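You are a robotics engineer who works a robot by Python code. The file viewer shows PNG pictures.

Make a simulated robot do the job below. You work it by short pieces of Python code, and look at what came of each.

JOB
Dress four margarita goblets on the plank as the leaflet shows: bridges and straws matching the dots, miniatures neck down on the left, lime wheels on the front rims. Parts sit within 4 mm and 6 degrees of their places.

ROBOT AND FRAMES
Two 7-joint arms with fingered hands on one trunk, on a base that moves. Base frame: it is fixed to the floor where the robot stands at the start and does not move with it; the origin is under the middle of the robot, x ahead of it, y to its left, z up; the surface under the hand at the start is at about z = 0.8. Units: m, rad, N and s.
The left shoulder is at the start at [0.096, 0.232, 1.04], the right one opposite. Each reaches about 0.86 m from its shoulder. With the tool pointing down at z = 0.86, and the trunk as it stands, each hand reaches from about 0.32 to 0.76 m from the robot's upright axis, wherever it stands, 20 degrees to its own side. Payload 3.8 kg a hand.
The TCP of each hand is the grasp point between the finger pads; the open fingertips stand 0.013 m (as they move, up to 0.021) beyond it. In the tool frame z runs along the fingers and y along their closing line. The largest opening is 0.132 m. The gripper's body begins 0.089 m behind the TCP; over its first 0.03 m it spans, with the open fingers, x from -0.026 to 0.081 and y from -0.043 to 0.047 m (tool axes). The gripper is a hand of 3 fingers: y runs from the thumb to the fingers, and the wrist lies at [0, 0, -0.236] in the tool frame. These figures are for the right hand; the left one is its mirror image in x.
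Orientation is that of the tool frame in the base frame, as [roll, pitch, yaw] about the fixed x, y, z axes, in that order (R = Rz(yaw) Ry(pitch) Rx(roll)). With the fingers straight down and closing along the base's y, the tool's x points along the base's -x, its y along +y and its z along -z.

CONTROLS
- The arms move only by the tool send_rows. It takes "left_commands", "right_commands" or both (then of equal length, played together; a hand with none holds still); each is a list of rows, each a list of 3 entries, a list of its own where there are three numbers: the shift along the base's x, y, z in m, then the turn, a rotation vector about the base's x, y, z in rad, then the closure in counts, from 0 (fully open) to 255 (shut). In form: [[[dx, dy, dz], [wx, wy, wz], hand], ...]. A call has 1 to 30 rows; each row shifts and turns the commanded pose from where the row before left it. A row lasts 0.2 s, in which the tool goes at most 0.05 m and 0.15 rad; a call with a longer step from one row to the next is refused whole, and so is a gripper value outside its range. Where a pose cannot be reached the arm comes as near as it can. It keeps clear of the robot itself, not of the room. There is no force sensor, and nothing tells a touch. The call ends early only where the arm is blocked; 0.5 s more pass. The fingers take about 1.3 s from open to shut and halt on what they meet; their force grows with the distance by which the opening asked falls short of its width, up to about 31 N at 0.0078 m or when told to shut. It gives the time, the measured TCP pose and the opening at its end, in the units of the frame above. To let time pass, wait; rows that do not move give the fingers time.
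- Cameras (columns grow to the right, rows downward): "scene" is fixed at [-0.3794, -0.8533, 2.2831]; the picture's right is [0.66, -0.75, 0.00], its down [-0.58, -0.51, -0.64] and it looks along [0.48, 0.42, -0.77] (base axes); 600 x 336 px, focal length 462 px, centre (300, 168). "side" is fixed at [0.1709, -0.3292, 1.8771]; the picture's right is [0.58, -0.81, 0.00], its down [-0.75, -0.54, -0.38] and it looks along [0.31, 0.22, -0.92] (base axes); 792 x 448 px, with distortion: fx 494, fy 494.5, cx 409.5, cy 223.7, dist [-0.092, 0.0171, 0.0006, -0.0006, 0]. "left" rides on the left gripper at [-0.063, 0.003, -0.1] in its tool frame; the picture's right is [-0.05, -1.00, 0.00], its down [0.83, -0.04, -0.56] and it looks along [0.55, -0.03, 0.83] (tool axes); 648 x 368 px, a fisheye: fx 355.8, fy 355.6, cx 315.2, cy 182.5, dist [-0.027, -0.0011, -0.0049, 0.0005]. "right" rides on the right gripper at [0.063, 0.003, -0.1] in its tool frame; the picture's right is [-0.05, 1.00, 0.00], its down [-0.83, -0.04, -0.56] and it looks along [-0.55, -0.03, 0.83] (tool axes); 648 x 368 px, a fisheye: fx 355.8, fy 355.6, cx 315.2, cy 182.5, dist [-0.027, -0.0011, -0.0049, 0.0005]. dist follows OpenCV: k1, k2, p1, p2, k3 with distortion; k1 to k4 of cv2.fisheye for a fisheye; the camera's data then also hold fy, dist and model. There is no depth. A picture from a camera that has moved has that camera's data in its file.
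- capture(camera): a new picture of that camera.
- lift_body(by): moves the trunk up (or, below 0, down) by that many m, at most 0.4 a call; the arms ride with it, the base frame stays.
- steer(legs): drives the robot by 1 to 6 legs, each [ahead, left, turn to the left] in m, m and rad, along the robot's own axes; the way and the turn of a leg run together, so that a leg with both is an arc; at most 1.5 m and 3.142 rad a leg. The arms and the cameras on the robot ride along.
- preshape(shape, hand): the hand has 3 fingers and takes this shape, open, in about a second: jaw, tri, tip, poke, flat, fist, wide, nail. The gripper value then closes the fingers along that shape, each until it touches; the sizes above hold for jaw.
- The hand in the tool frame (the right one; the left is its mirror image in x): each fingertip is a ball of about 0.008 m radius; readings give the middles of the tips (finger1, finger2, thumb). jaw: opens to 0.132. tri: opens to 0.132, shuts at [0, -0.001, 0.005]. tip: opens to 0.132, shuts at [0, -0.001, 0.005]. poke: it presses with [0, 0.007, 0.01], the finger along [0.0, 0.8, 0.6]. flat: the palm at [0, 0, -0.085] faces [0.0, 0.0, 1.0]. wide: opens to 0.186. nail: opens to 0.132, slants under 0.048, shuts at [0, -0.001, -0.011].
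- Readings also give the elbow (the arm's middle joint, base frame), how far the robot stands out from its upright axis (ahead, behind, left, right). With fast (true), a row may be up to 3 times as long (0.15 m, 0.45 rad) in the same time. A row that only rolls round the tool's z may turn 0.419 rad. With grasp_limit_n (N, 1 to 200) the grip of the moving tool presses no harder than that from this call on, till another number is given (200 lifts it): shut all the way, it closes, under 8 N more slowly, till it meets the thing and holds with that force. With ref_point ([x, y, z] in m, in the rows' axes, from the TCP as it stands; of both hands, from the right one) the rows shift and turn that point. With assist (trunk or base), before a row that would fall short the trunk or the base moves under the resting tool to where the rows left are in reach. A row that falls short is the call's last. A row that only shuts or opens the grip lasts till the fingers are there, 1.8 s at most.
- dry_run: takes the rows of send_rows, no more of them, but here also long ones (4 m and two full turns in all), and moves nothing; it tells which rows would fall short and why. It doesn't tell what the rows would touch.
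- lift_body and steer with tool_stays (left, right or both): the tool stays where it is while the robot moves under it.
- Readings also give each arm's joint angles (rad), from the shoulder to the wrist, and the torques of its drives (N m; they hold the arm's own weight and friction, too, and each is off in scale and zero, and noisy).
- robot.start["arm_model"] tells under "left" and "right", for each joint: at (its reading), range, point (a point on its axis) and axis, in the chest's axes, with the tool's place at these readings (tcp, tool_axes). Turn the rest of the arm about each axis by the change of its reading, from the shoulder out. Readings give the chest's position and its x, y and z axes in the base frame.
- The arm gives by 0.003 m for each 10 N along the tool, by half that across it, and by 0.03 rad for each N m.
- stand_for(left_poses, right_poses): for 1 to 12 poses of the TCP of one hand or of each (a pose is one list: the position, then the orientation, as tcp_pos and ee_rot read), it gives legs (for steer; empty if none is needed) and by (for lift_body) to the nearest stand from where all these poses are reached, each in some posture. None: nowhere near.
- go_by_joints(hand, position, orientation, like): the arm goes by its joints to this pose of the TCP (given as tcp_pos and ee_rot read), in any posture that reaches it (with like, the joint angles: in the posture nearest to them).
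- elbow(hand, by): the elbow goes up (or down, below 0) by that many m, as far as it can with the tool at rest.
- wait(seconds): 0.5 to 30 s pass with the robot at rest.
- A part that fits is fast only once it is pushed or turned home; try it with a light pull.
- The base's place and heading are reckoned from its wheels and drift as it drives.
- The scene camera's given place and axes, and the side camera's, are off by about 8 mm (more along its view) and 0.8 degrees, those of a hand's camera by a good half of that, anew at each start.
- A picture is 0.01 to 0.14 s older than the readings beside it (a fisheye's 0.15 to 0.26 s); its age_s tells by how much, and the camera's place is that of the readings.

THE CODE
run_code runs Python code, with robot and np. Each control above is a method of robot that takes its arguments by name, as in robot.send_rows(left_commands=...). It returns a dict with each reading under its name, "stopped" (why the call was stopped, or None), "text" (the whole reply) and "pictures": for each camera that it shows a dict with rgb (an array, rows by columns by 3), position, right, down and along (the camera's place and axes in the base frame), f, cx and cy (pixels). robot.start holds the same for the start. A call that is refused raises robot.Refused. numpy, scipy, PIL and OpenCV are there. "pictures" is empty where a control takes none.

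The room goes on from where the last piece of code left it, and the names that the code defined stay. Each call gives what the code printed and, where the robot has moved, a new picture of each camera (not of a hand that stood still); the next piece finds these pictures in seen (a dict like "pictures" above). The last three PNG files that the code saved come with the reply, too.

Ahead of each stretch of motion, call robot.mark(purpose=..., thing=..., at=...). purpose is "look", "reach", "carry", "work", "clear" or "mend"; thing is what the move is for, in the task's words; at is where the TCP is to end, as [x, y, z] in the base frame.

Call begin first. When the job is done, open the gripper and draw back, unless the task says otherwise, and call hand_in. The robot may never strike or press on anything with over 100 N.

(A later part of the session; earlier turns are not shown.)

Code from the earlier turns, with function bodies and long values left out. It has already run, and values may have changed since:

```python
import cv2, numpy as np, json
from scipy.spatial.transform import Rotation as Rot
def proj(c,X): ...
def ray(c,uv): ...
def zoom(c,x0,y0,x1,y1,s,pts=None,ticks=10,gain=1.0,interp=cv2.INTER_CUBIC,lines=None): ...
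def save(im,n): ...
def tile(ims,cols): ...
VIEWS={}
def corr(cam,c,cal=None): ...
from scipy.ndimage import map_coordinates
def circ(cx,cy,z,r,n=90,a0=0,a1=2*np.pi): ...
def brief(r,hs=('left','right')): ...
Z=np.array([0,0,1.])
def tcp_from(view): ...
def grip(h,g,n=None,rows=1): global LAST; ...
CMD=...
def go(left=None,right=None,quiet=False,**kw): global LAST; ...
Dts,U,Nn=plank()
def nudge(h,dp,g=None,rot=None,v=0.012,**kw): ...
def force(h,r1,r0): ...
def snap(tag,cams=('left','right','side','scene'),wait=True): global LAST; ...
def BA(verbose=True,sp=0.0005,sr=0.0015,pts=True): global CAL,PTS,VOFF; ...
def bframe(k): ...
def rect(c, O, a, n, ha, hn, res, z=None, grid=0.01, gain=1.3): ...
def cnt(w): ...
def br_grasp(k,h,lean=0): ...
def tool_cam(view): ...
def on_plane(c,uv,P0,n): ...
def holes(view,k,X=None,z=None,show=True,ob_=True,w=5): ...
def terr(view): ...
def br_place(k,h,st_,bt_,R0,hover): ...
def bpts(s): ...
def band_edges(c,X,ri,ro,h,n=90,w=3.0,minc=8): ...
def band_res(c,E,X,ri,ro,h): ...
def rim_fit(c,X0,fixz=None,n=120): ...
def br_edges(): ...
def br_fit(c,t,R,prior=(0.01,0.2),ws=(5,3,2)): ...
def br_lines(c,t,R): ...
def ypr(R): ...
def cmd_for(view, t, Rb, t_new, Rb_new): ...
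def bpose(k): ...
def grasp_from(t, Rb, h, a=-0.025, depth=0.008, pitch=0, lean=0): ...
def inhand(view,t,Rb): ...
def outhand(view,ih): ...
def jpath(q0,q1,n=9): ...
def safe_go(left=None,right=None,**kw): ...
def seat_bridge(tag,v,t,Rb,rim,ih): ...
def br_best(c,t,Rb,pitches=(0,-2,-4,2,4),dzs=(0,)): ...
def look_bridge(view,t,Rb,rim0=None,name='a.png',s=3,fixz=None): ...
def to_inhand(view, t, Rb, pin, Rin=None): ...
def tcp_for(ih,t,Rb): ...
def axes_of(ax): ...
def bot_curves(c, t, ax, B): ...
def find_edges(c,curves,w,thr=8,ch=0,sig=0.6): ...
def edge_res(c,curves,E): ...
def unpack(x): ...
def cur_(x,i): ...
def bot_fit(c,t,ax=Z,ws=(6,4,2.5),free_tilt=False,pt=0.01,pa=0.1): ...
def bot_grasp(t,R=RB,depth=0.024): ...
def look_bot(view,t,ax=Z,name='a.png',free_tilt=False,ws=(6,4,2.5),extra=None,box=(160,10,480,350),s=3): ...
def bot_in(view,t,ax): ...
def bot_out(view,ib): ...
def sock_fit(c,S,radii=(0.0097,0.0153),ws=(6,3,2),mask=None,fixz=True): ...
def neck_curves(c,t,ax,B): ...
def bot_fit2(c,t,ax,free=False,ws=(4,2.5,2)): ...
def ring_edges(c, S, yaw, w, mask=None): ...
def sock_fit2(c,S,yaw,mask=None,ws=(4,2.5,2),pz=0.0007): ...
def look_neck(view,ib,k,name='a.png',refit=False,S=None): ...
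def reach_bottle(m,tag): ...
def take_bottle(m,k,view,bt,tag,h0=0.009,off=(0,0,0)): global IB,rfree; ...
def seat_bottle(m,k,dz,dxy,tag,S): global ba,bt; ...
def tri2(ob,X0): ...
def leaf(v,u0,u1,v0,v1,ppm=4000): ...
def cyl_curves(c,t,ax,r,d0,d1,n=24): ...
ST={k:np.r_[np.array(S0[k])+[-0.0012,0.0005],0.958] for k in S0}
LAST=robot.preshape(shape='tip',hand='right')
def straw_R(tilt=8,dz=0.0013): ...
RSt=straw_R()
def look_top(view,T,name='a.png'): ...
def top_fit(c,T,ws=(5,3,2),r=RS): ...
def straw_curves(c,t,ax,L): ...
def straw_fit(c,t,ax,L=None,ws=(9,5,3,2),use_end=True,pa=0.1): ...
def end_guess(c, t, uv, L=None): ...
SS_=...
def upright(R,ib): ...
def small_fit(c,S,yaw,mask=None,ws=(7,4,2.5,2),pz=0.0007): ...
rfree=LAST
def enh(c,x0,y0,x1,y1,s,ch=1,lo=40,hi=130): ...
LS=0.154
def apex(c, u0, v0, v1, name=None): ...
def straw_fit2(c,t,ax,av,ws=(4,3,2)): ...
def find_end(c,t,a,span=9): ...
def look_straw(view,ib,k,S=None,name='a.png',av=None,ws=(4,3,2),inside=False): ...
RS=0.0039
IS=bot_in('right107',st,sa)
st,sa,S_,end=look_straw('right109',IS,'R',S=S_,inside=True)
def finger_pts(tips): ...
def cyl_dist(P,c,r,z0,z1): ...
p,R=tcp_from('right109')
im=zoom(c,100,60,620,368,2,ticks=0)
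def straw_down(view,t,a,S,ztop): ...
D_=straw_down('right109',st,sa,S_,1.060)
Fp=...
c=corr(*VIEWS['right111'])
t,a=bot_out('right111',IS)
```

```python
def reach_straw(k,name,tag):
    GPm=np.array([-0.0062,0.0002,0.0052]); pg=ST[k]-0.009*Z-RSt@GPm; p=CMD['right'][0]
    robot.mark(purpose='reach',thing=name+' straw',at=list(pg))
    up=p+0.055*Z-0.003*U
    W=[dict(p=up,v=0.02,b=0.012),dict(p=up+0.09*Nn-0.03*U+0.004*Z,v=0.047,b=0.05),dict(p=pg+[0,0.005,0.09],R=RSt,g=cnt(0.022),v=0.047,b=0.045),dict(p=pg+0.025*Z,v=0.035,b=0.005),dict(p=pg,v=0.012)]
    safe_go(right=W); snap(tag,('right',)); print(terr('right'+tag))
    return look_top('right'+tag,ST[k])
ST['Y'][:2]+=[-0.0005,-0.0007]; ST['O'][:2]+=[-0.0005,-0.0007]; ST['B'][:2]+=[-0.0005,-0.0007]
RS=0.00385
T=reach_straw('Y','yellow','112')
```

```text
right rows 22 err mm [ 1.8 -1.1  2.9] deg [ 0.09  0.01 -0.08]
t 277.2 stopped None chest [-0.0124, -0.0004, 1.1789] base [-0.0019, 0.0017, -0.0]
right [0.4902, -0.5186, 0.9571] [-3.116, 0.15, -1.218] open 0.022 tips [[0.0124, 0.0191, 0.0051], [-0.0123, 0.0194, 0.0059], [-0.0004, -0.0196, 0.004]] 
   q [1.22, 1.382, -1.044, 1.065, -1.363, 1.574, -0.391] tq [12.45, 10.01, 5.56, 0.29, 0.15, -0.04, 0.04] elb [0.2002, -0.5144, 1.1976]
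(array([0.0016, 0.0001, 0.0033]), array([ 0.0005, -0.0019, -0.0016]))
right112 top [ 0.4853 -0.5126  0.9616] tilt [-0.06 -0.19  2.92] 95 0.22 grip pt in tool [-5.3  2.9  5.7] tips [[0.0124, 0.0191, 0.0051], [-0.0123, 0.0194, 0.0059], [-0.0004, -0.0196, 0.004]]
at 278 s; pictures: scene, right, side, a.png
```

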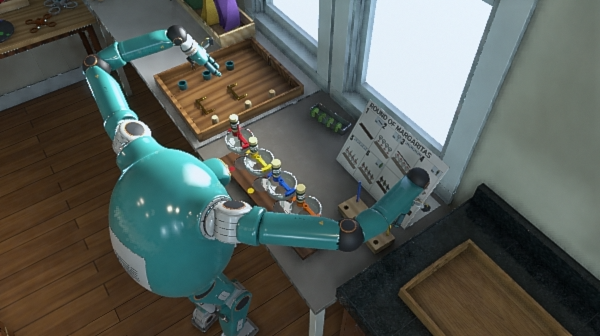

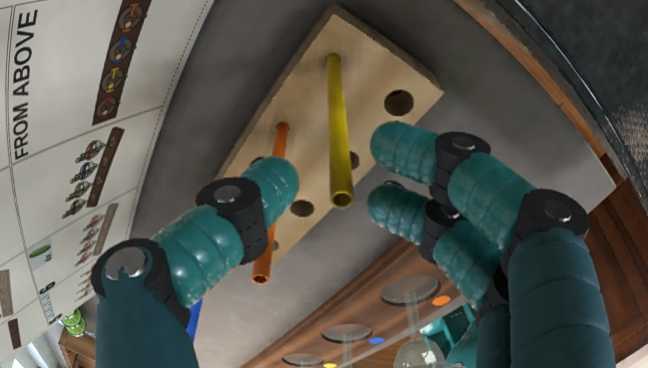

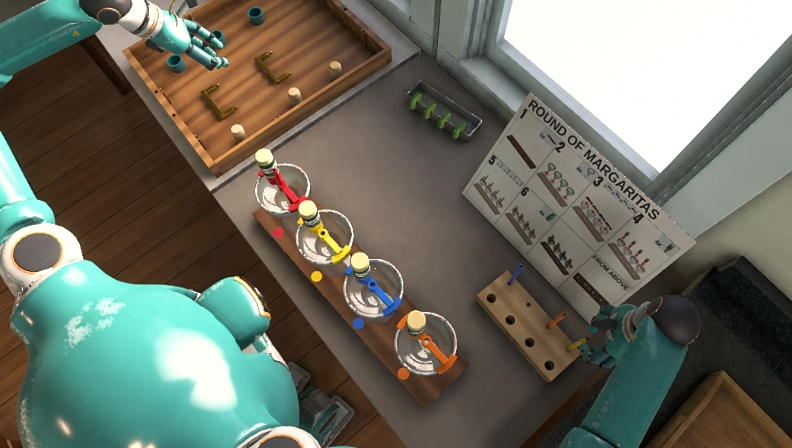

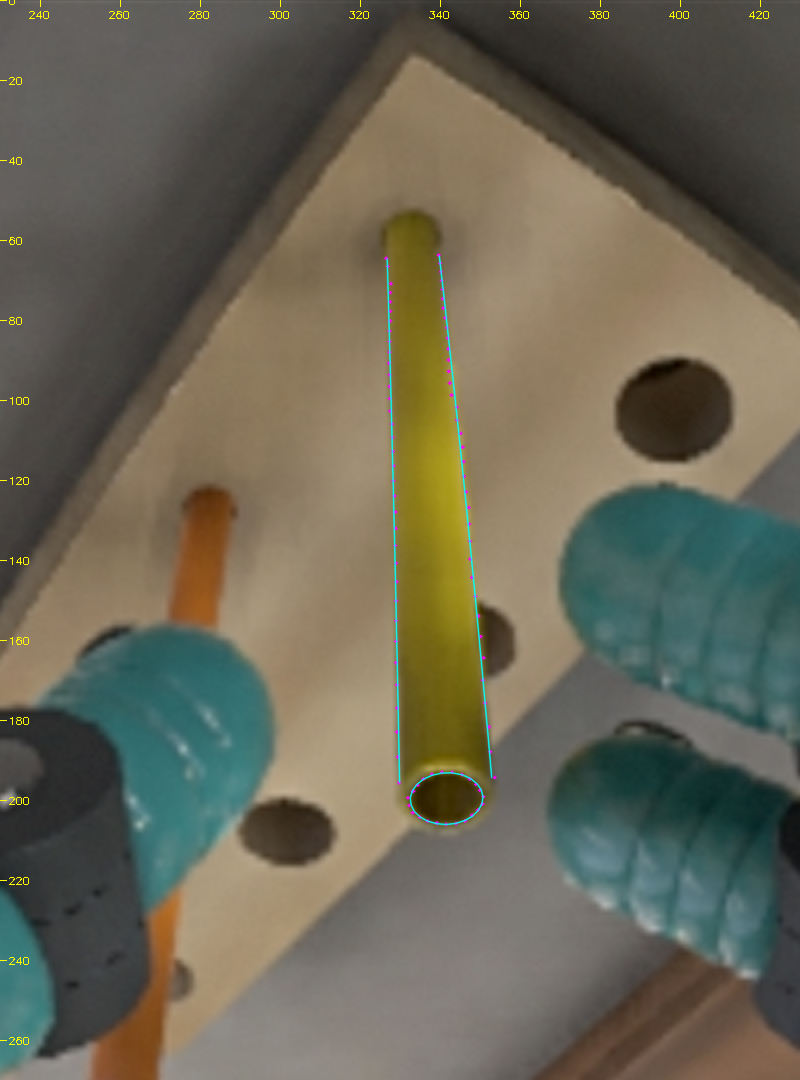

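```python
def take_straw(k,name,view,T,tag,h0=0.010):
    global IS,rfree
    pn,Rn=to_inhand(view,T-0.009*Z,None,[-0.0058,0.0021,0.0043])
    go(right=[dict(p=pn,g=cnt(0.013))],quiet=True); grip('right',255,4); snap(tag+'g',('right',),wait=False)
    c=corr(*VIEWS['right'+tag+'g']); T2,tl,E,cv_,md=top_fit(c,T); IS=bot_in('right'+tag+'g',T2,Z); print('pinched',np.round(1000*IS[0],1),np.round(tl,2))
    tips=np.array(LAST['right_fingertips']); assert tips[1,1]-tips[0,1]>0.002, tips
    pf=SS_[k]+h0*Z-RSt@(IS[0]-LS*RSt.T@Z); robot.mark(purpose='carry',thing=name+' straw',at=list(pf-0.1*Z))
    p=CMD['right'][0]
    W=[dict(p=p+0.042*Z,v=0.014,b=0.004),dict(p=p+[-0.03,0.015,0.12],v=0.04,b=0.04),dict(p=pf+0.085*Nn-0.035*U+0.012*Z,v=0.047,b=0.05),dict(p=pf+0.014*Z,v=0.03,b=0.01),dict(p=pf,v=0.006)]
    safe_go(right=W); snap(tag,('right',)); rfree=LAST; print(terr('right'+tag))
    c=corr(*VIEWS['right'+tag]); t,a=bot_out('right'+tag,IS)
    save(tile([zoom(c,290,5,370,130,7,ticks=10,gain=1.2),zoom(c,290,5,370,130,7,ticks=10,gain=1.2,lines=[proj(c,q[0]) for q in straw_curves(c,t,a,LS)])],2),'b.png')
take_straw('Y','yellow','right112',T,'113')
st,sa,S_,end=look_straw('right113',IS,'Y',ws=(7,4,3,2))
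```

```text
right rows 1 err mm [ 1.6 -1.7  2.7] deg [-0.01 -0.21 -0.16]
t 279.4 stopped None chest [-0.0123, -0.0004, 1.1788] base [-0.0019, 0.0017, -0.0]
right [0.4894, -0.5198, 0.9555] [-3.117, 0.15, -1.22] open 0.0002 tips [[0.0121, 0.0052, 0.0045], [-0.0122, 0.0087, 0.0061], [-0.0001, -0.0087, 0.0036]] 
   q [1.215, 1.386, -1.044, 1.068, -1.361, 1.571, -0.391] tq [12.28, 9.53, 5.42, 0.13, 0.1, 0.0, 0.01] elb [0.1993, -0.5143, 1.1941]
pinched [-10.2  -0.1  -0.7] [ 0.51 -0.08  2.97]
right rows 20 err mm [0.7 1.8 0.1] deg [ 0.06 -0.06 -0.09]
t 283.8 stopped None chest [-0.0118, -0.0005, 1.1783] base [-0.0019, 0.0017, -0.0]
right [0.3633, -0.0045, 1.1549] [-3.115, 0.149, -1.218] open 0.0002 tips [[0.0122, 0.0054, 0.0042], [-0.0122, 0.0087, 0.0061], [-0.0001, -0.0089, 0.0035]] 
   q [1.918, 0.785, -1.033, 1.791, -1.157, 1.684, 1.169] tq [13.97, 3.62, 5.65, -1.79, 0.0, -0.14, -0.06] elb [0.3243, -0.3226, 1.3059]
(array([0.0001, 0.0019, 0.0016]), array([ 0.0022, -0.0021, -0.0022]))
  end candidates [[(40.9, 6), (40.5, 6), (39.7, 12)], [(44.6, 6), (44.2, 6), (43.2, 6)], [(44.2, 6), (38.2, 8)]] expected 38.9
right113 straw top [0.3587 0.0048 1.1586] tilt [-1.47 -0.49] 48 0.40 end moved [3.4 1.  0.1] | sock [0.3574 0.0052 0.993 ] 31 0.17 | end-sock mm [ 5.24  0.9  11.69]
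at 284 s; pictures: scene, right, side, b.png, a.png
```

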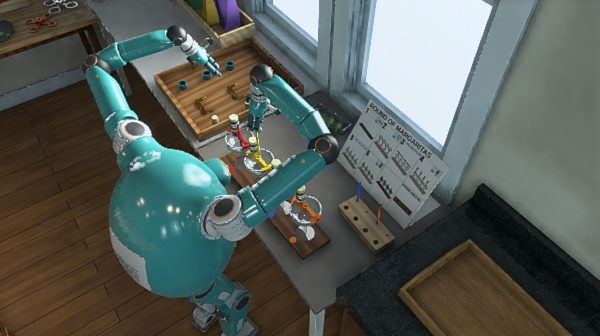

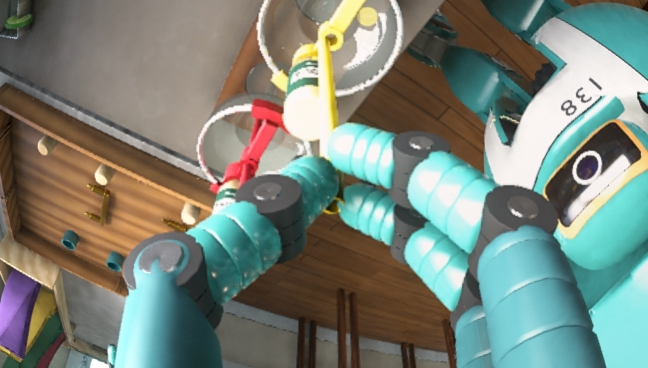

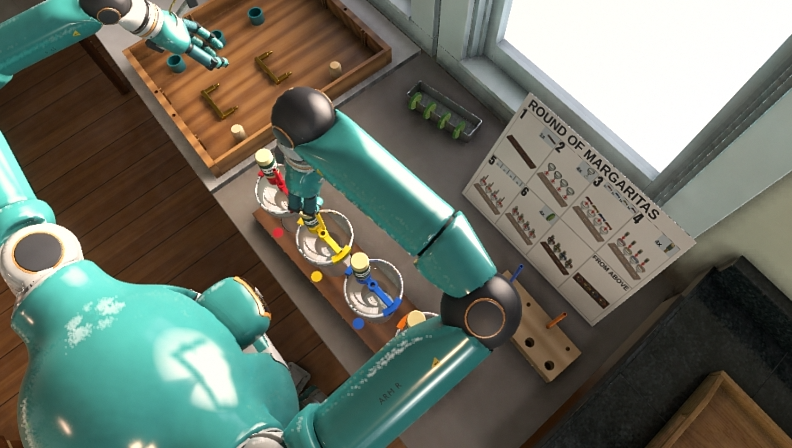

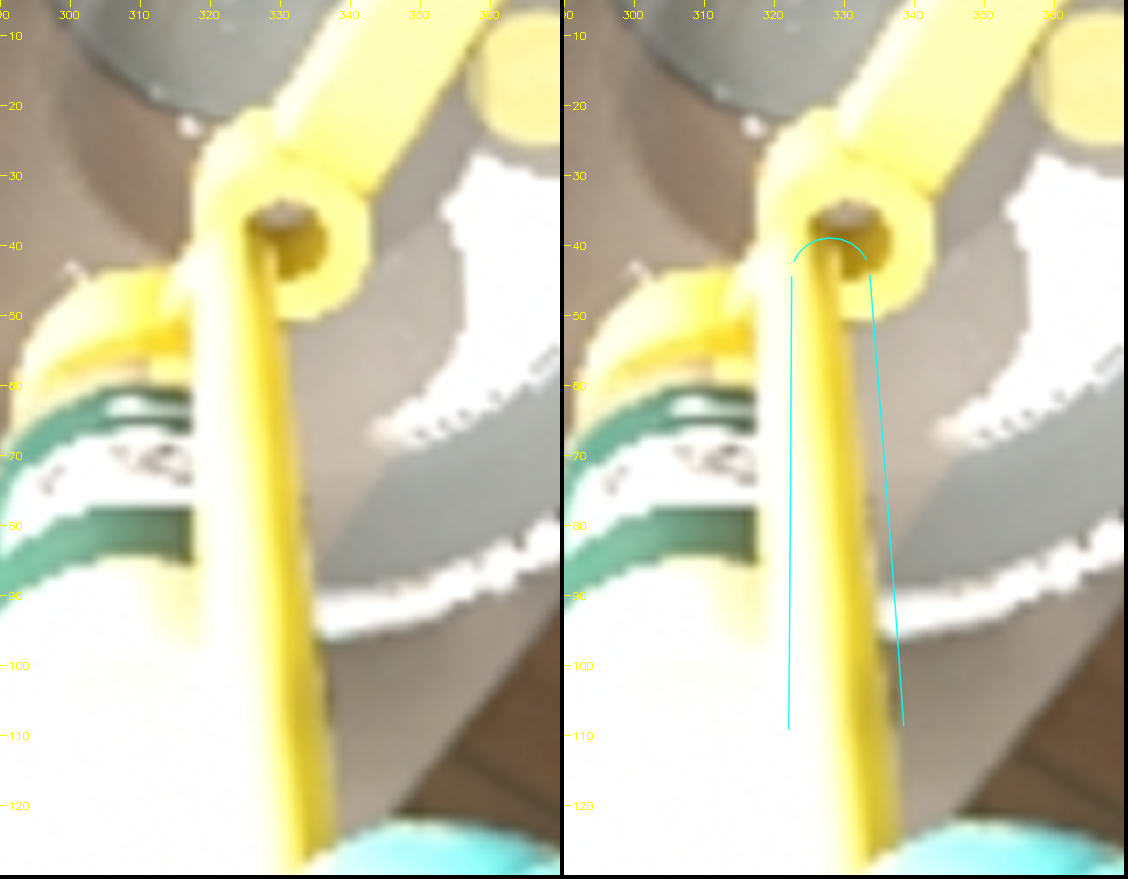

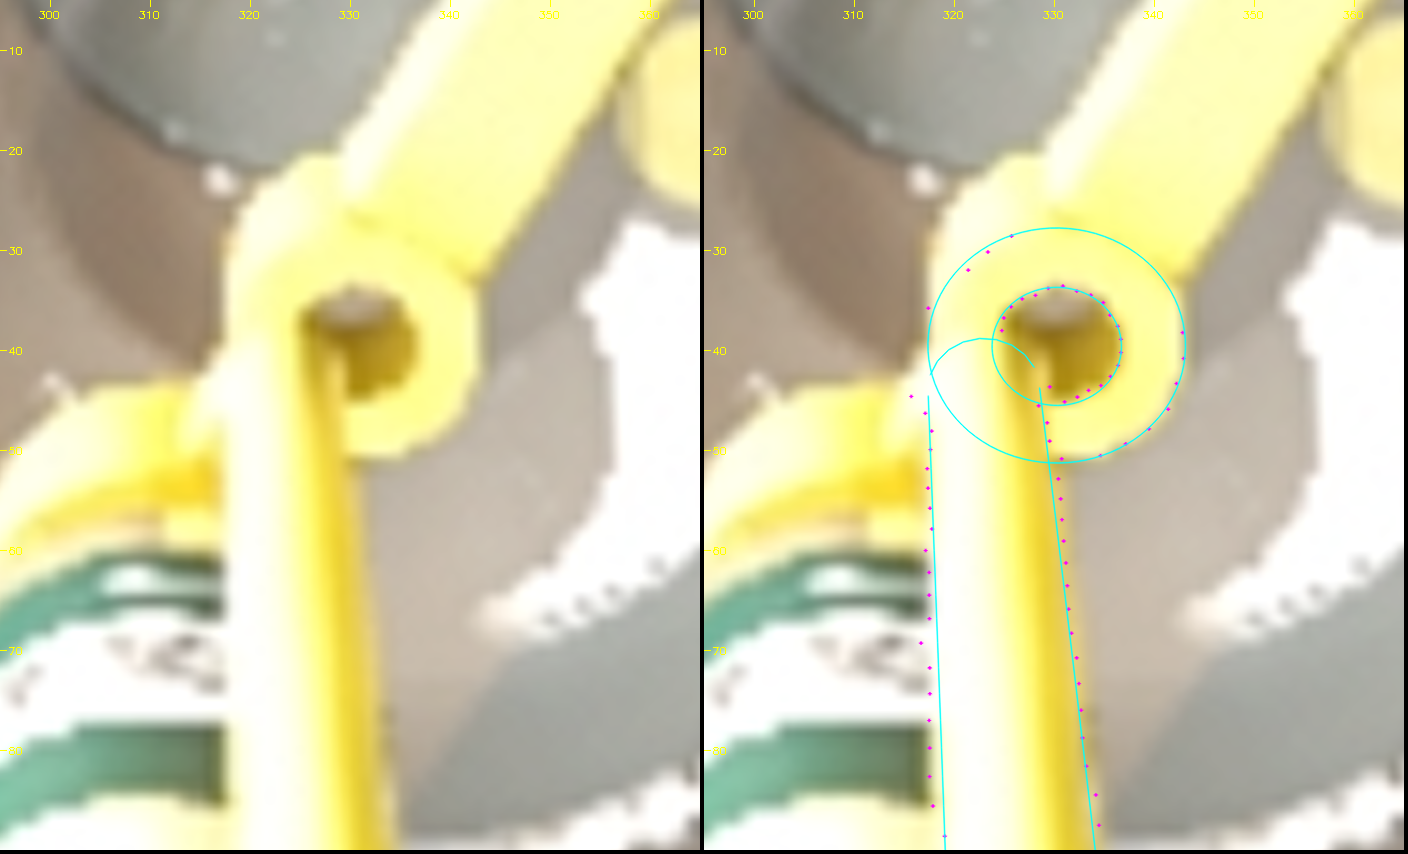

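```python
save(tile([zoom(corr(*VIEWS[v]),315,180,365,225,12,ticks=5,gain=1.6) for v in('right100','right113g','right113')],3),'a.png')
def top_tool(view,uv,x=-0.0073):
    c=tool_cam(view); r=ray(c,np.array(uv,float)); return c['position']+r*(x-c['position'][0])/r[0]
print(top_tool('right100',(339.5,204.5)))
```

```text
[-0.0073  0.0019 -0.0049]
at 284 s; pictures: a.png
```

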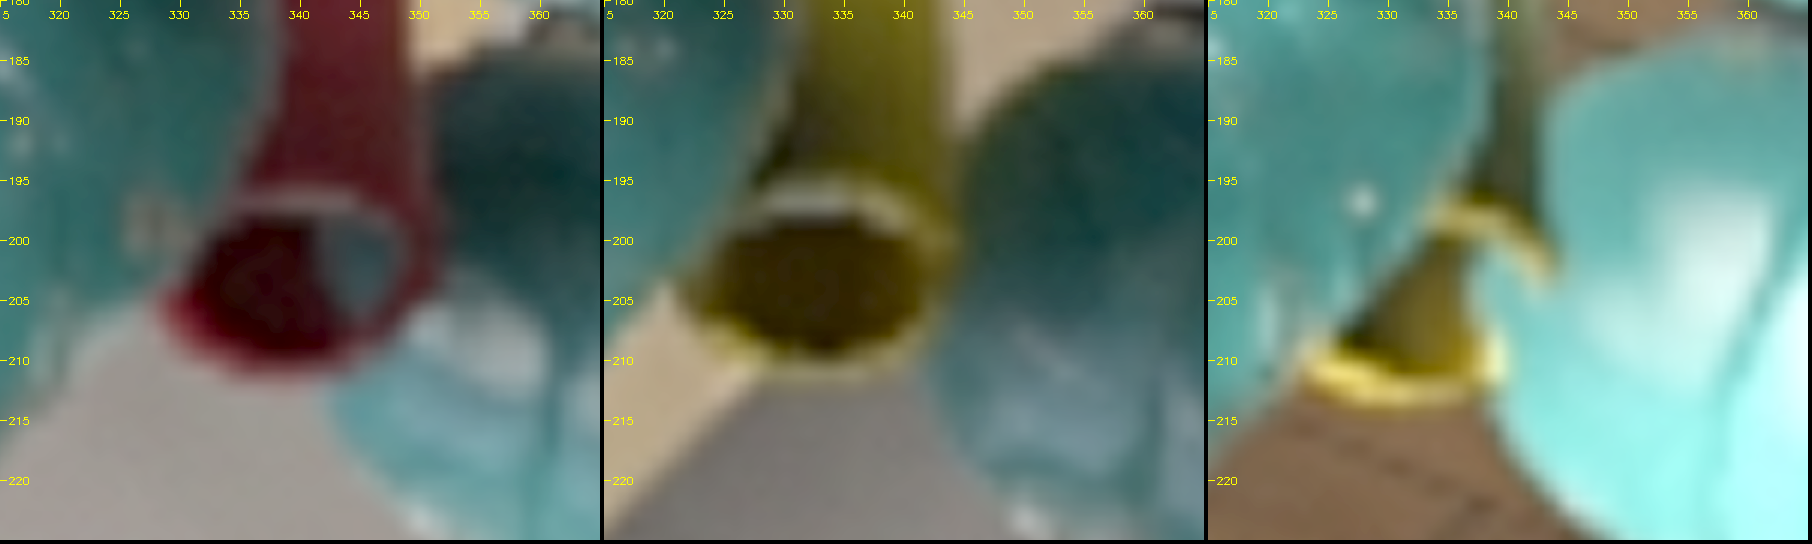

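```python
IS=(top_tool('right113',(332.5,205.3)),bot_in('right113',st,sa)[1]); print(IS)
st,sa,S_,end=look_straw('right113',IS,'Y',S=S_,av=38.0,ws=(5,3,2)); IS=bot_in('right113',st,sa)
dp=S_+0.0065*Z-end; print(dp)
nudge('right',dp*[0.85,0.85,1],v=0.003,quiet=True)
snap('114',('right',)); print(terr('right114'),force('right',LAST,rfree))
st,sa,S_,end=look_straw('right114',IS,'Y',S=S_)
```

```text
(array([-0.0073, -0.0003, -0.0052]), array([-0.15  , -0.0007, -0.9887]))
right113 straw top [0.3613 0.0019 1.1627] tilt [-1.86 -1.25] 32 0.38 end moved [1.7 2.2 0.1] | sock [0.3574 0.0052 0.9929] 32 0.19 | end-sock mm [ 8.83  0.01 15.85]
[-0.0088 -0.     -0.0094]
right rows 5 err mm [ 1.2 -0.4  0.9] deg [ 0.08 -0.11 -0.1 ]
(array([ 0.0013, -0.0001,  0.0003]), array([ 0.0012, -0.0016, -0.0025])) [-0.1  0.  -0.5]
  end candidates [[(46.2, 50), (45.2, 23), (39.2, 34)], [(46.2, 10), (39.2, 72), (38.2, 13)], [(38.2, 57), (37.2, 42), (30.2, 12)]] expected 38.0
right114 straw top [0.3562 0.0002 1.152 ] tilt [-1.06 -1.33] 40 0.63 end moved [-0.8  0.7  0. ] | sock [0.3581 0.0032 0.9929] 24 0.32 | end-sock mm [0.96 0.62 5.18]
at 286 s; pictures: scene, right, side, a.png
```

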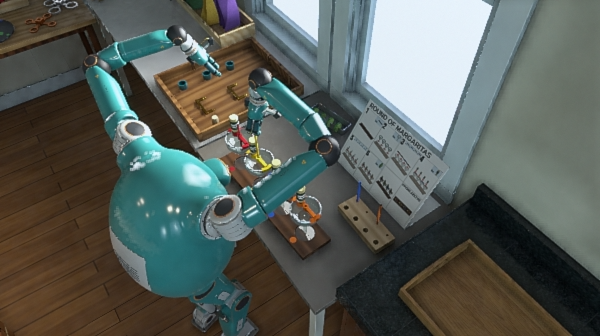

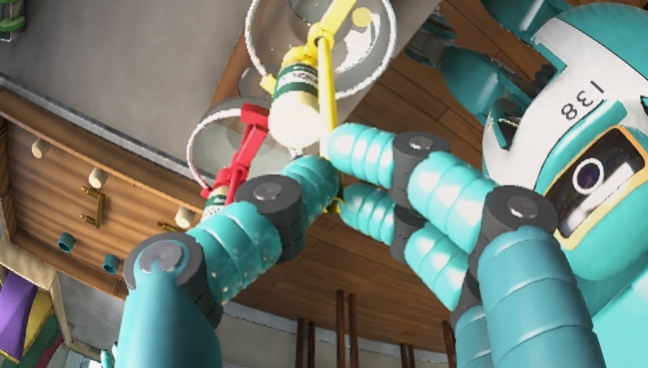

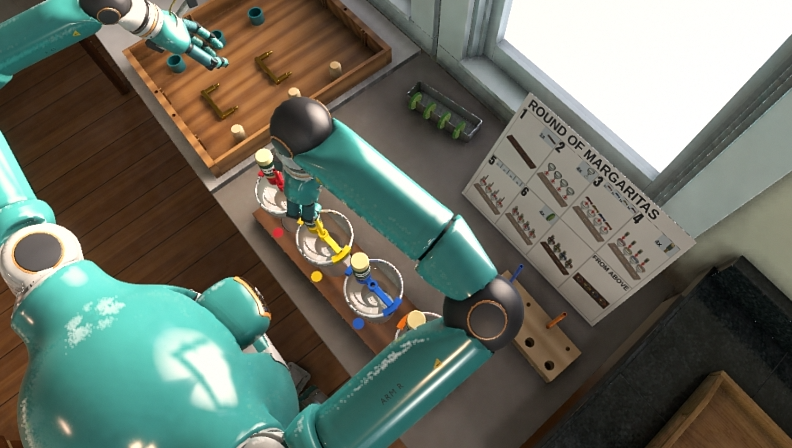

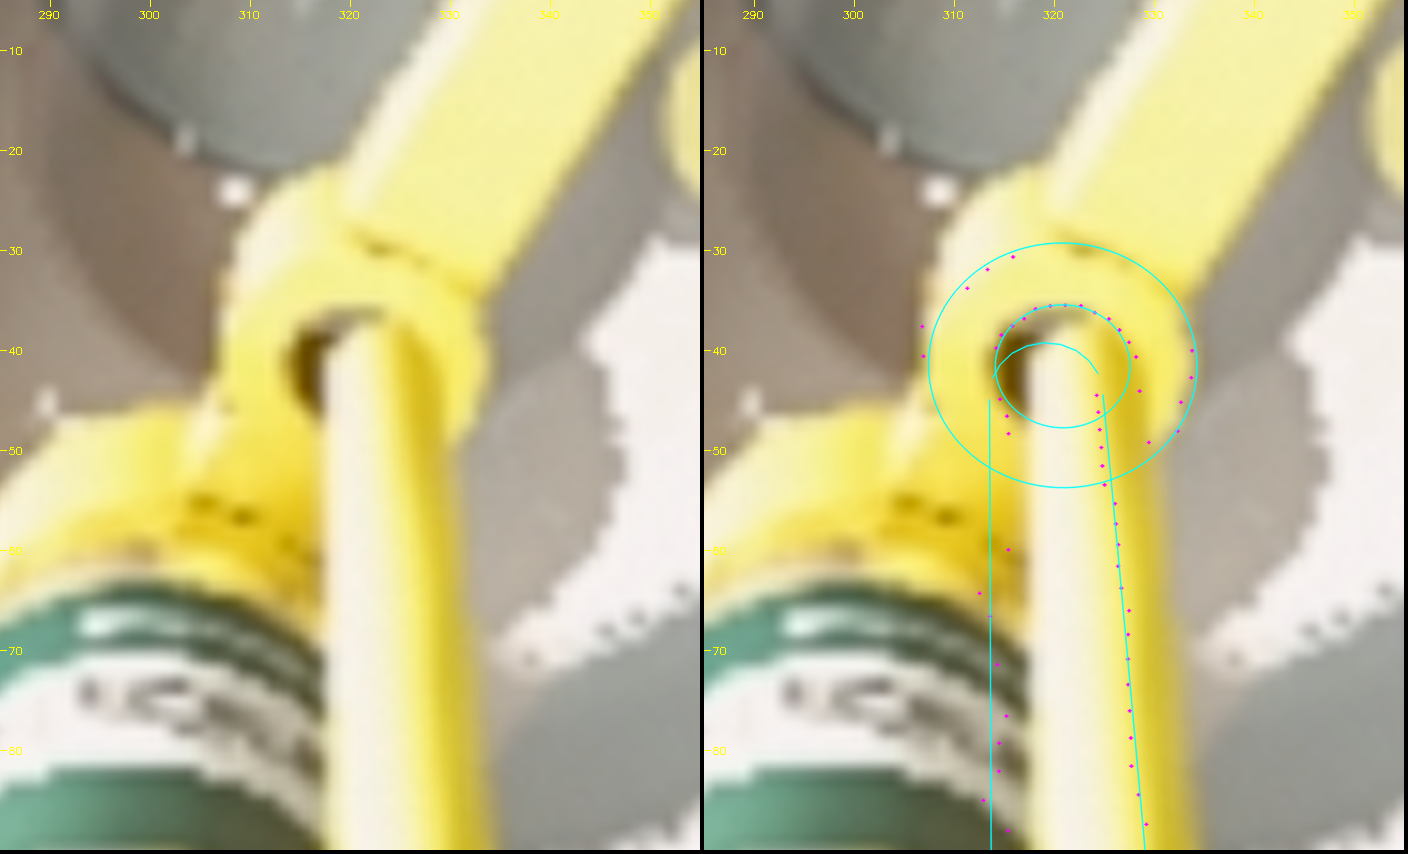

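```python
def lateral_search(c,t,a,av,rng=0.009):
    img=cv2.GaussianBlur(c['rgb'].astype(np.float32),(0,0),0.6); gx=np.linalg.norm(np.gradient(img,axis=1),axis=2); lat=c['right']-a*(c['right']@a); lat/=np.linalg.norm(lat); best=[]
    for s in np.linspace(-rng,rng,91):
        a2=a-s/LS*lat; a2/=np.linalg.norm(a2); sc=[]
        for Q,_ in straw_curves(c,t,a2,LS)[:2]:
            P=proj(c,Q); sc.append(np.mean(np.sqrt(map_coordinates(gx,[P[:,1],P[:,0]],order=1))))
        best.append((sc[0]*sc[1],s,a2))
    return max(best,key=lambda b:b[0])[2]
_ls=look_straw
def look_straw2(view,ib,k,S=None,av=None,inside=False,name='a.png'):
    c=corr(*VIEWS[view]); t0,a0=bot_out(view,ib); a1=lateral_search(c,t0,a0,av); print('  lateral search moved the end by',np.round(1000*LS*(a0-a1),1))
    return _ls(view,bot_in(view,t0,a1),k,S=S,av=av,ws=(2,1.5),inside=inside,name=name)
st,sa,S_,end=look_straw2('right114',IS,'Y',S=S_)
```

```text
lateral search moved the end by [-3.4 -1.1 -0.1]
  end candidates [[(37.2, 57), (30.2, 31)], [(44.2, 6), (37.2, 35), (30.2, 53)], [(44.2, 6), (36.1, 16), (35.2, 17)]] expected 38.0
right114 straw top [ 0.3544 -0.0002  1.152 ] tilt [-0.93 -0.65] 52 0.31 end moved [ 0.5 -0.5  0. ] | sock [0.3583 0.0034 0.9929] 20 0.20 | end-sock mm [-1.32 -1.89  5.1 ]
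at 286 s; pictures: a.png
```

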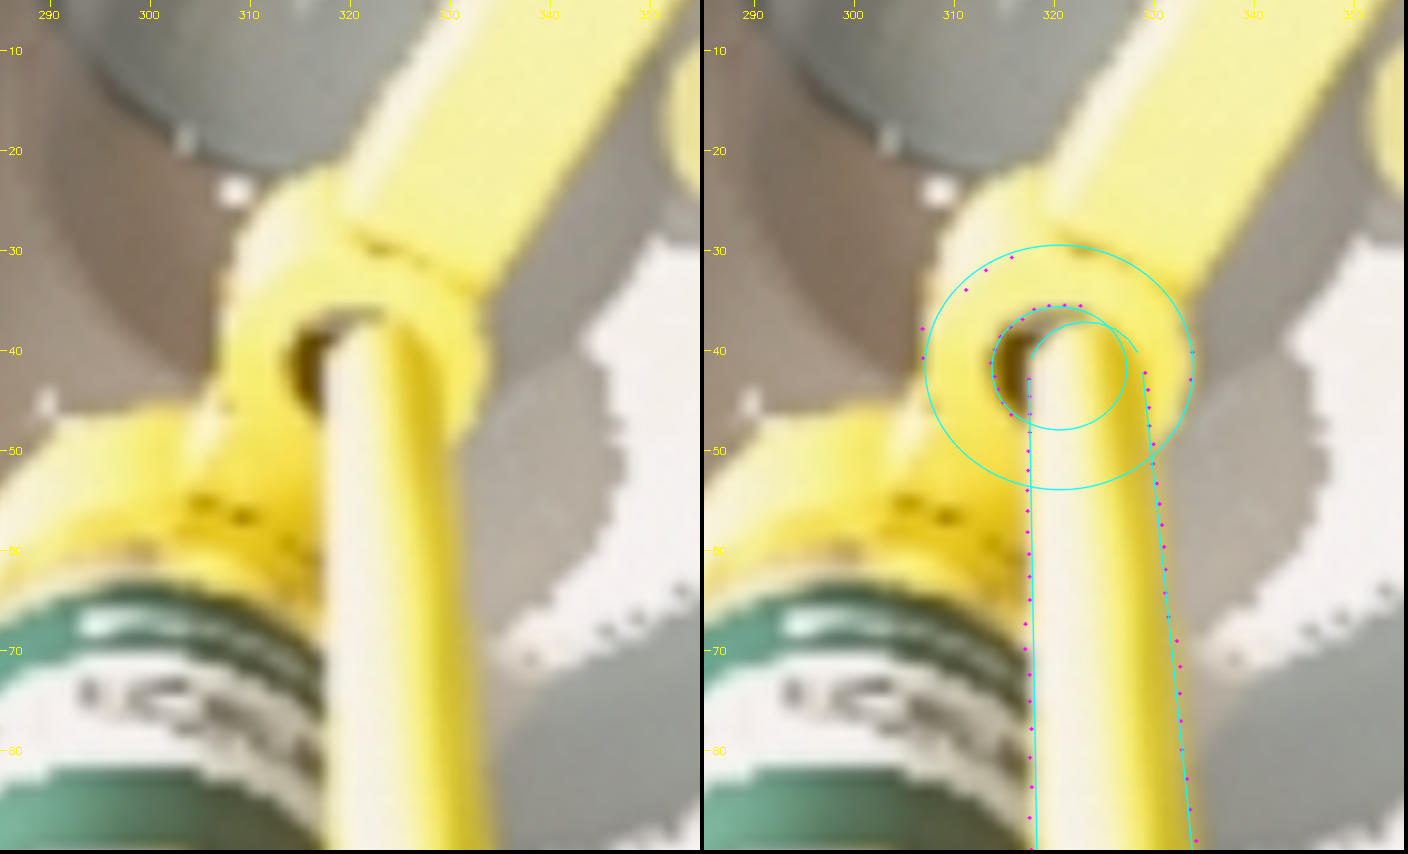

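```python
IS=bot_in('right114',st,sa)
nudge('right',[0.0010,0.0015,-0.0028],v=0.0015,quiet=True)
snap('115',('right',)); print(terr('right115'),force('right',LAST,rfree))
st,sa,S_,end=look_straw2('right115',IS,'Y',S=S_)
```

```text
right rows 4 err mm [ 2.  -0.   0.7] deg [-0.02 -0.03 -0.14]
(array([0.0008, 0.0003, 0.001 ]), array([ 0.0013, -0.002 , -0.0001])) [ 0.   0.1 -0.4]
  lateral search moved the end by [-0. -0.  0.]
  end candidates [[(37.2, 51)], [(37.2, 56), (30.2, 9)], [(37.2, 39), (30.2, 15)]] expected 37.1
right115 straw top [0.3548 0.0016 1.1499] tilt [-1.04 -0.69] 46 0.34 end moved [0.1 0.1 0. ] | sock [0.3576 0.004  0.9929] 24 0.19 | end-sock mm [ 0.04 -0.57  3.  ]
at 288 s; pictures: scene, right, side, a.png
```

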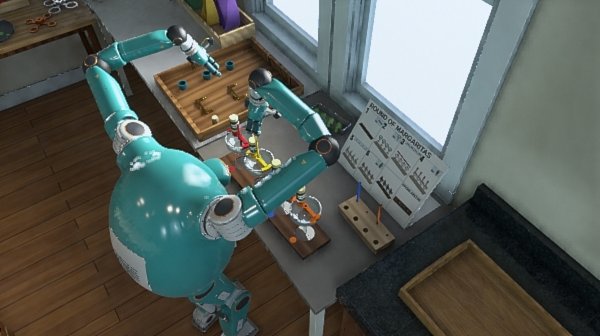

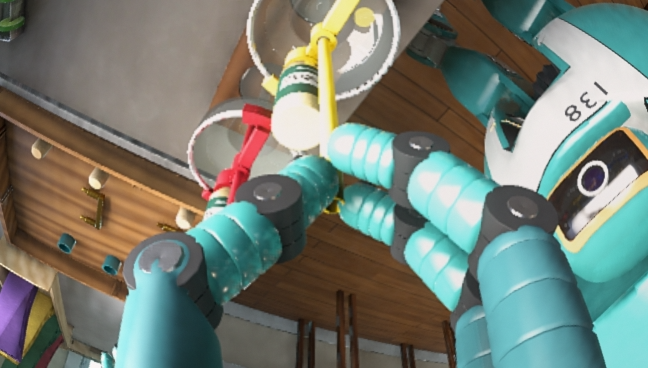

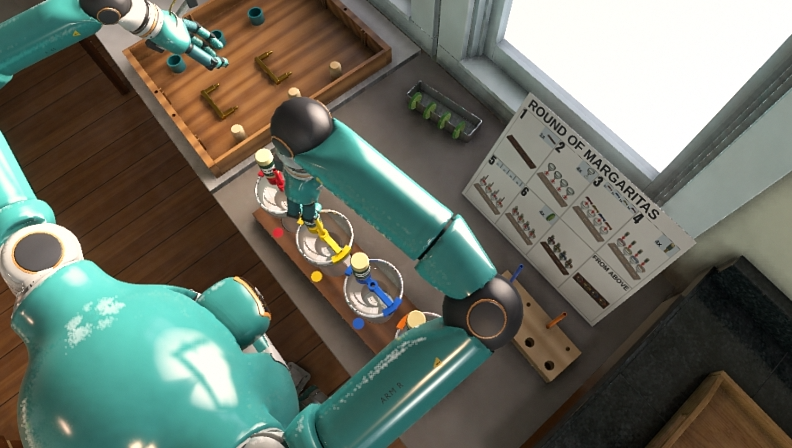

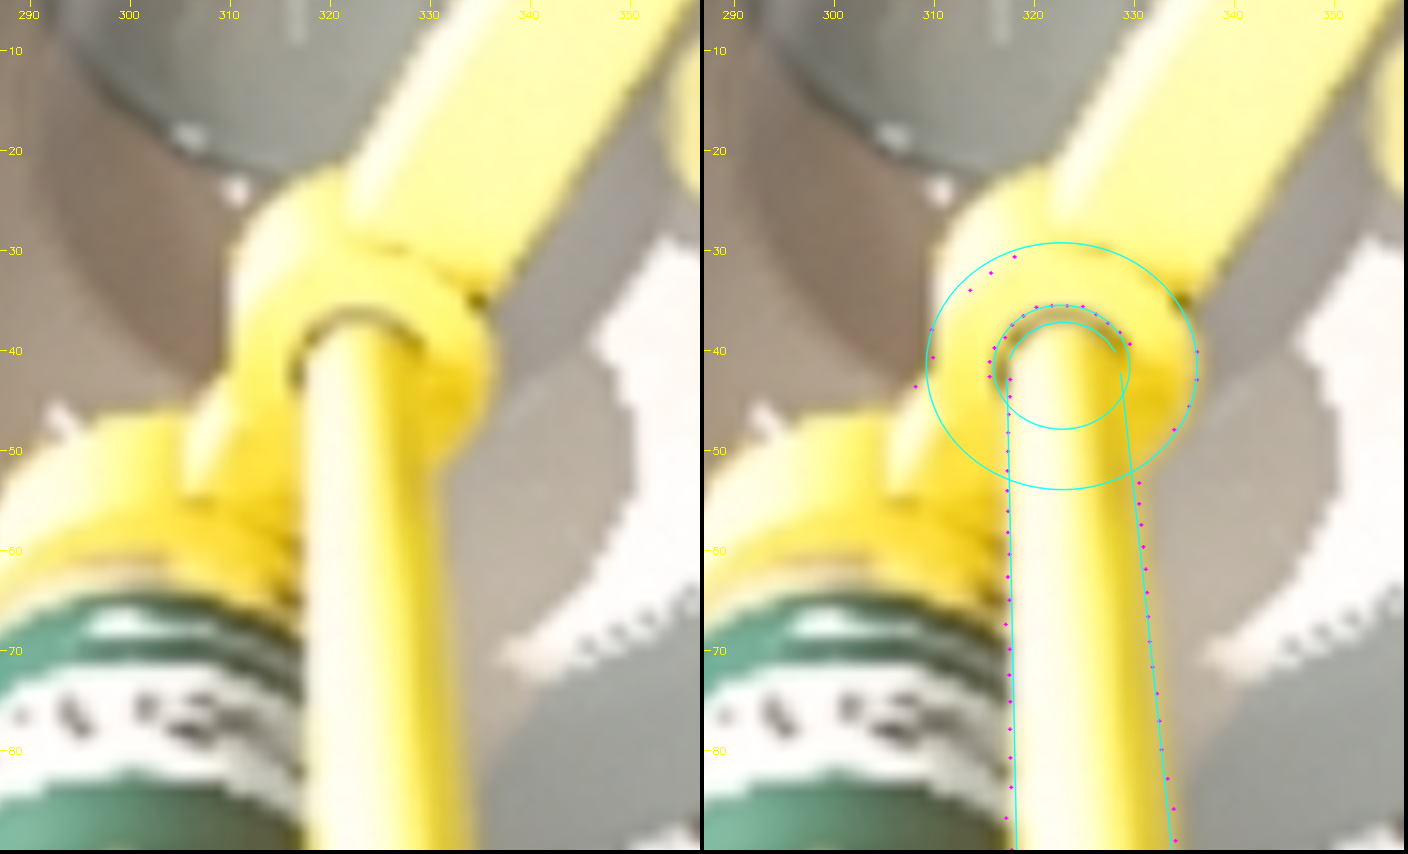

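```python
IS=bot_in('right115',st,sa); p=CMD['right'][0]
go(right=[dict(p=p+[-0.0001,0.0003,-0.001],v=0.001,b=0.0001),dict(p=p+[-0.0001,0.0003,-0.0065],v=0.002)],quiet=True)
snap('116',('right',)); print(terr('right116'),force('right',LAST,rfree))
st,sa,S_,end=look_straw2('right116',IS,'Y',S=S_,inside=True)
```

```text
right rows 5 err mm [1.6 1.1 0.7] deg [-0.02 -0.03 -0.14]
(array([0.0002, 0.0002, 0.0006]), array([-0.0012, -0.0012, -0.0021])) [-0.   0.1 -0.6]
  lateral search moved the end by [-0.2 -0.1 -0. ]
right116 straw top [0.3542 0.0018 1.143 ] tilt [-0.97 -0.52] 49 0.36 end moved [ 0.1 -0.   0. ] | sock [0.3567 0.0044 0.9929] 16 0.47 | end-sock mm [ 0.04 -1.2  -3.87]
at 290 s; pictures: scene, right, side, a.png
```

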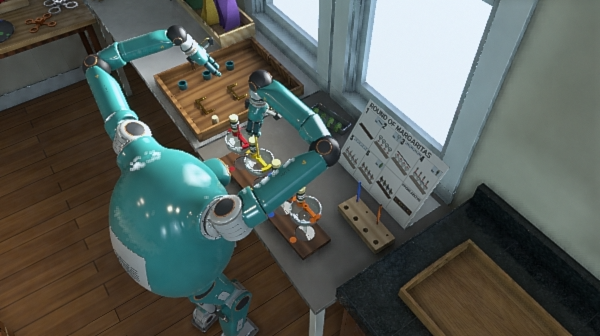

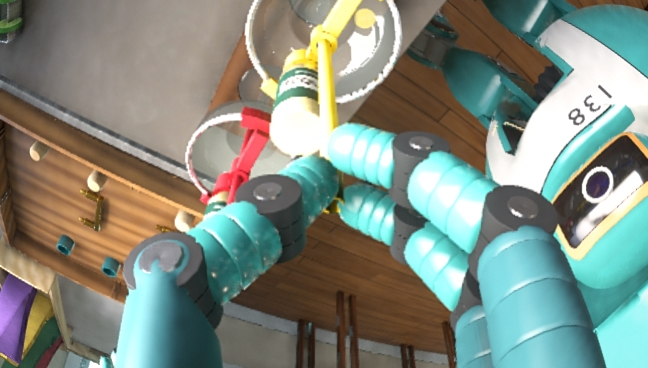

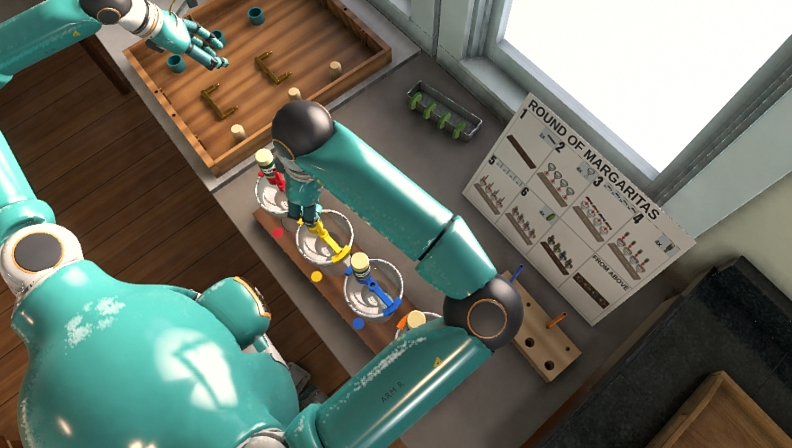

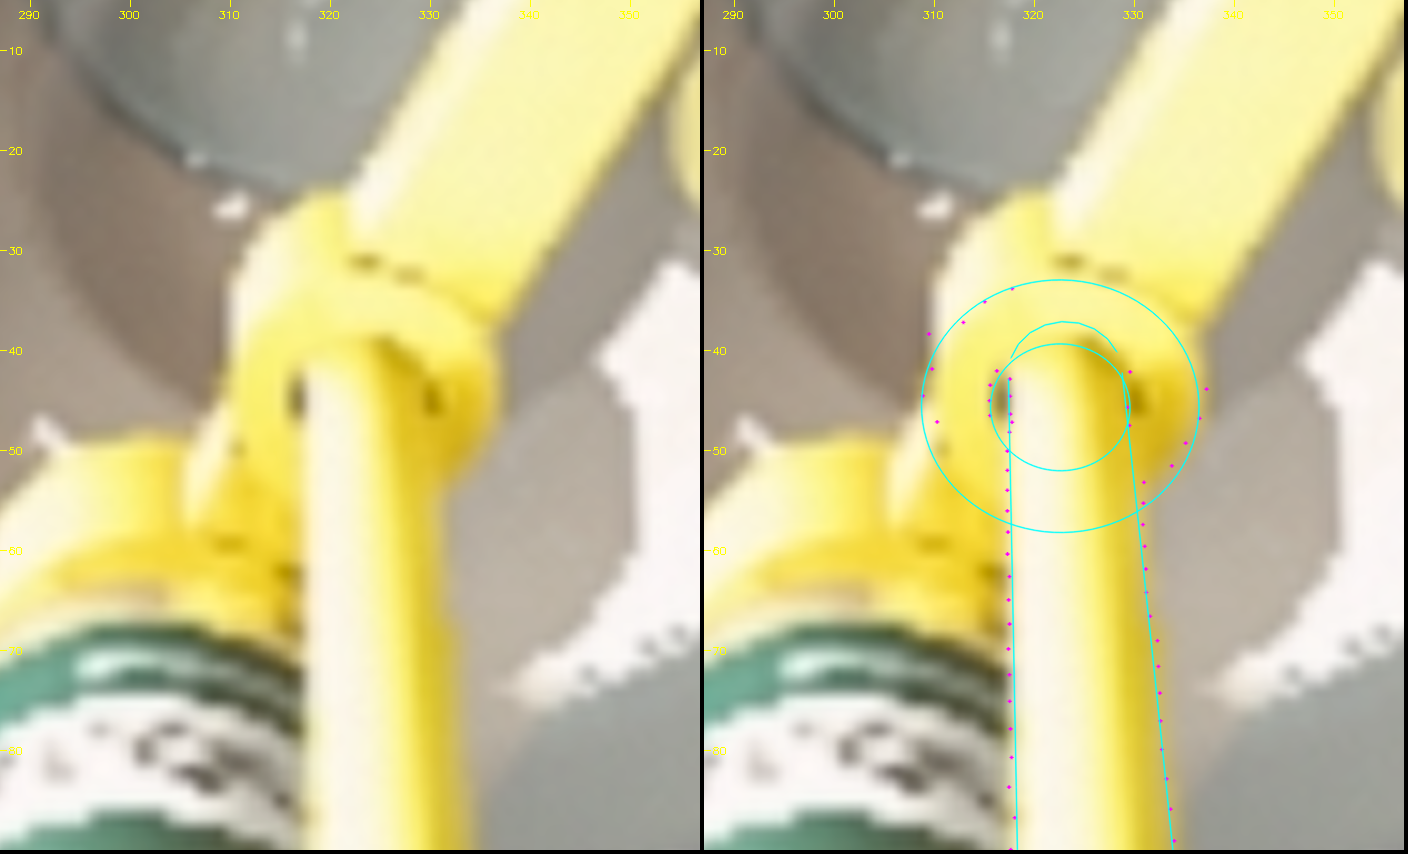

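```python
def finish_straw(view,t,a,S,end,name,tag,ztop=1.055):
    Sx=np.r_[0.6*end[:2]+0.4*S[:2],S[2]]; D_=straw_down(view,t,a,Sx,ztop)
    go(right=[dict(p=D_[0][0],R=D_[0][1],v=0.006,w=0.02,b=0.003),dict(p=D_[1][0],v=0.015,b=0.003),dict(p=D_[2][0],v=0.005)],quiet=True)
    snap(tag,('right',)); F=force('right',LAST,rfree); print(terr('right'+tag),F)
    robot.mark(purpose='clear',thing=name+' straw',at=list(CMD['right'][0]+0.05*Z))
    grip('right',cnt(0.02)); snap(tag+'r',('right',))
    c=corr(*VIEWS['right'+tag+'r']); t,a=bot_out('right'+tag+'r',IS); print(t)
    save(tile([zoom(corr(*VIEWS['right'+tag]),230,0,430,270,3,ticks=20,gain=1.1),zoom(c,230,0,430,270,3,ticks=20,gain=1.1,lines=[proj(c,circ(*t[:2],z,RS)) for z in(1.057,1.052,1.047)])],2),'a.png')
finish_straw('right116',st,sa,S_,end,'yellow','117')
```

```text
right rows 10 err mm [ 0.8 -0.5 -1.4] deg [ 0.33 -0.03 -0.17]
(array([ 0.0007,  0.0005, -0.0006]), array([ 0.0032,  0.0014, -0.0012])) [ 0.6  0.2 -1.4]
t 293.6 stopped None chest [-0.0118, -0.0004, 1.1783] base [-0.0019, 0.0017, -0.0]
right [0.3594, -0.0031, 1.047] [-3.133, 0.151, -1.222] open 0.0201 tips [[0.0115, 0.0178, 0.0052], [-0.0117, 0.018, 0.0058], [-0.0002, -0.0193, 0.0049]] 
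   q [1.744, 0.761, -1.141, 1.929, -1.335, 1.534, 1.208] tq [14.71, 4.19, 6.11, -0.71, 0.02, -0.09, 0.0] elb [0.334, -0.3295, 1.2453]
[0.3572 0.004  1.0539]
at 294 s; pictures: scene, right, side, a.png
```

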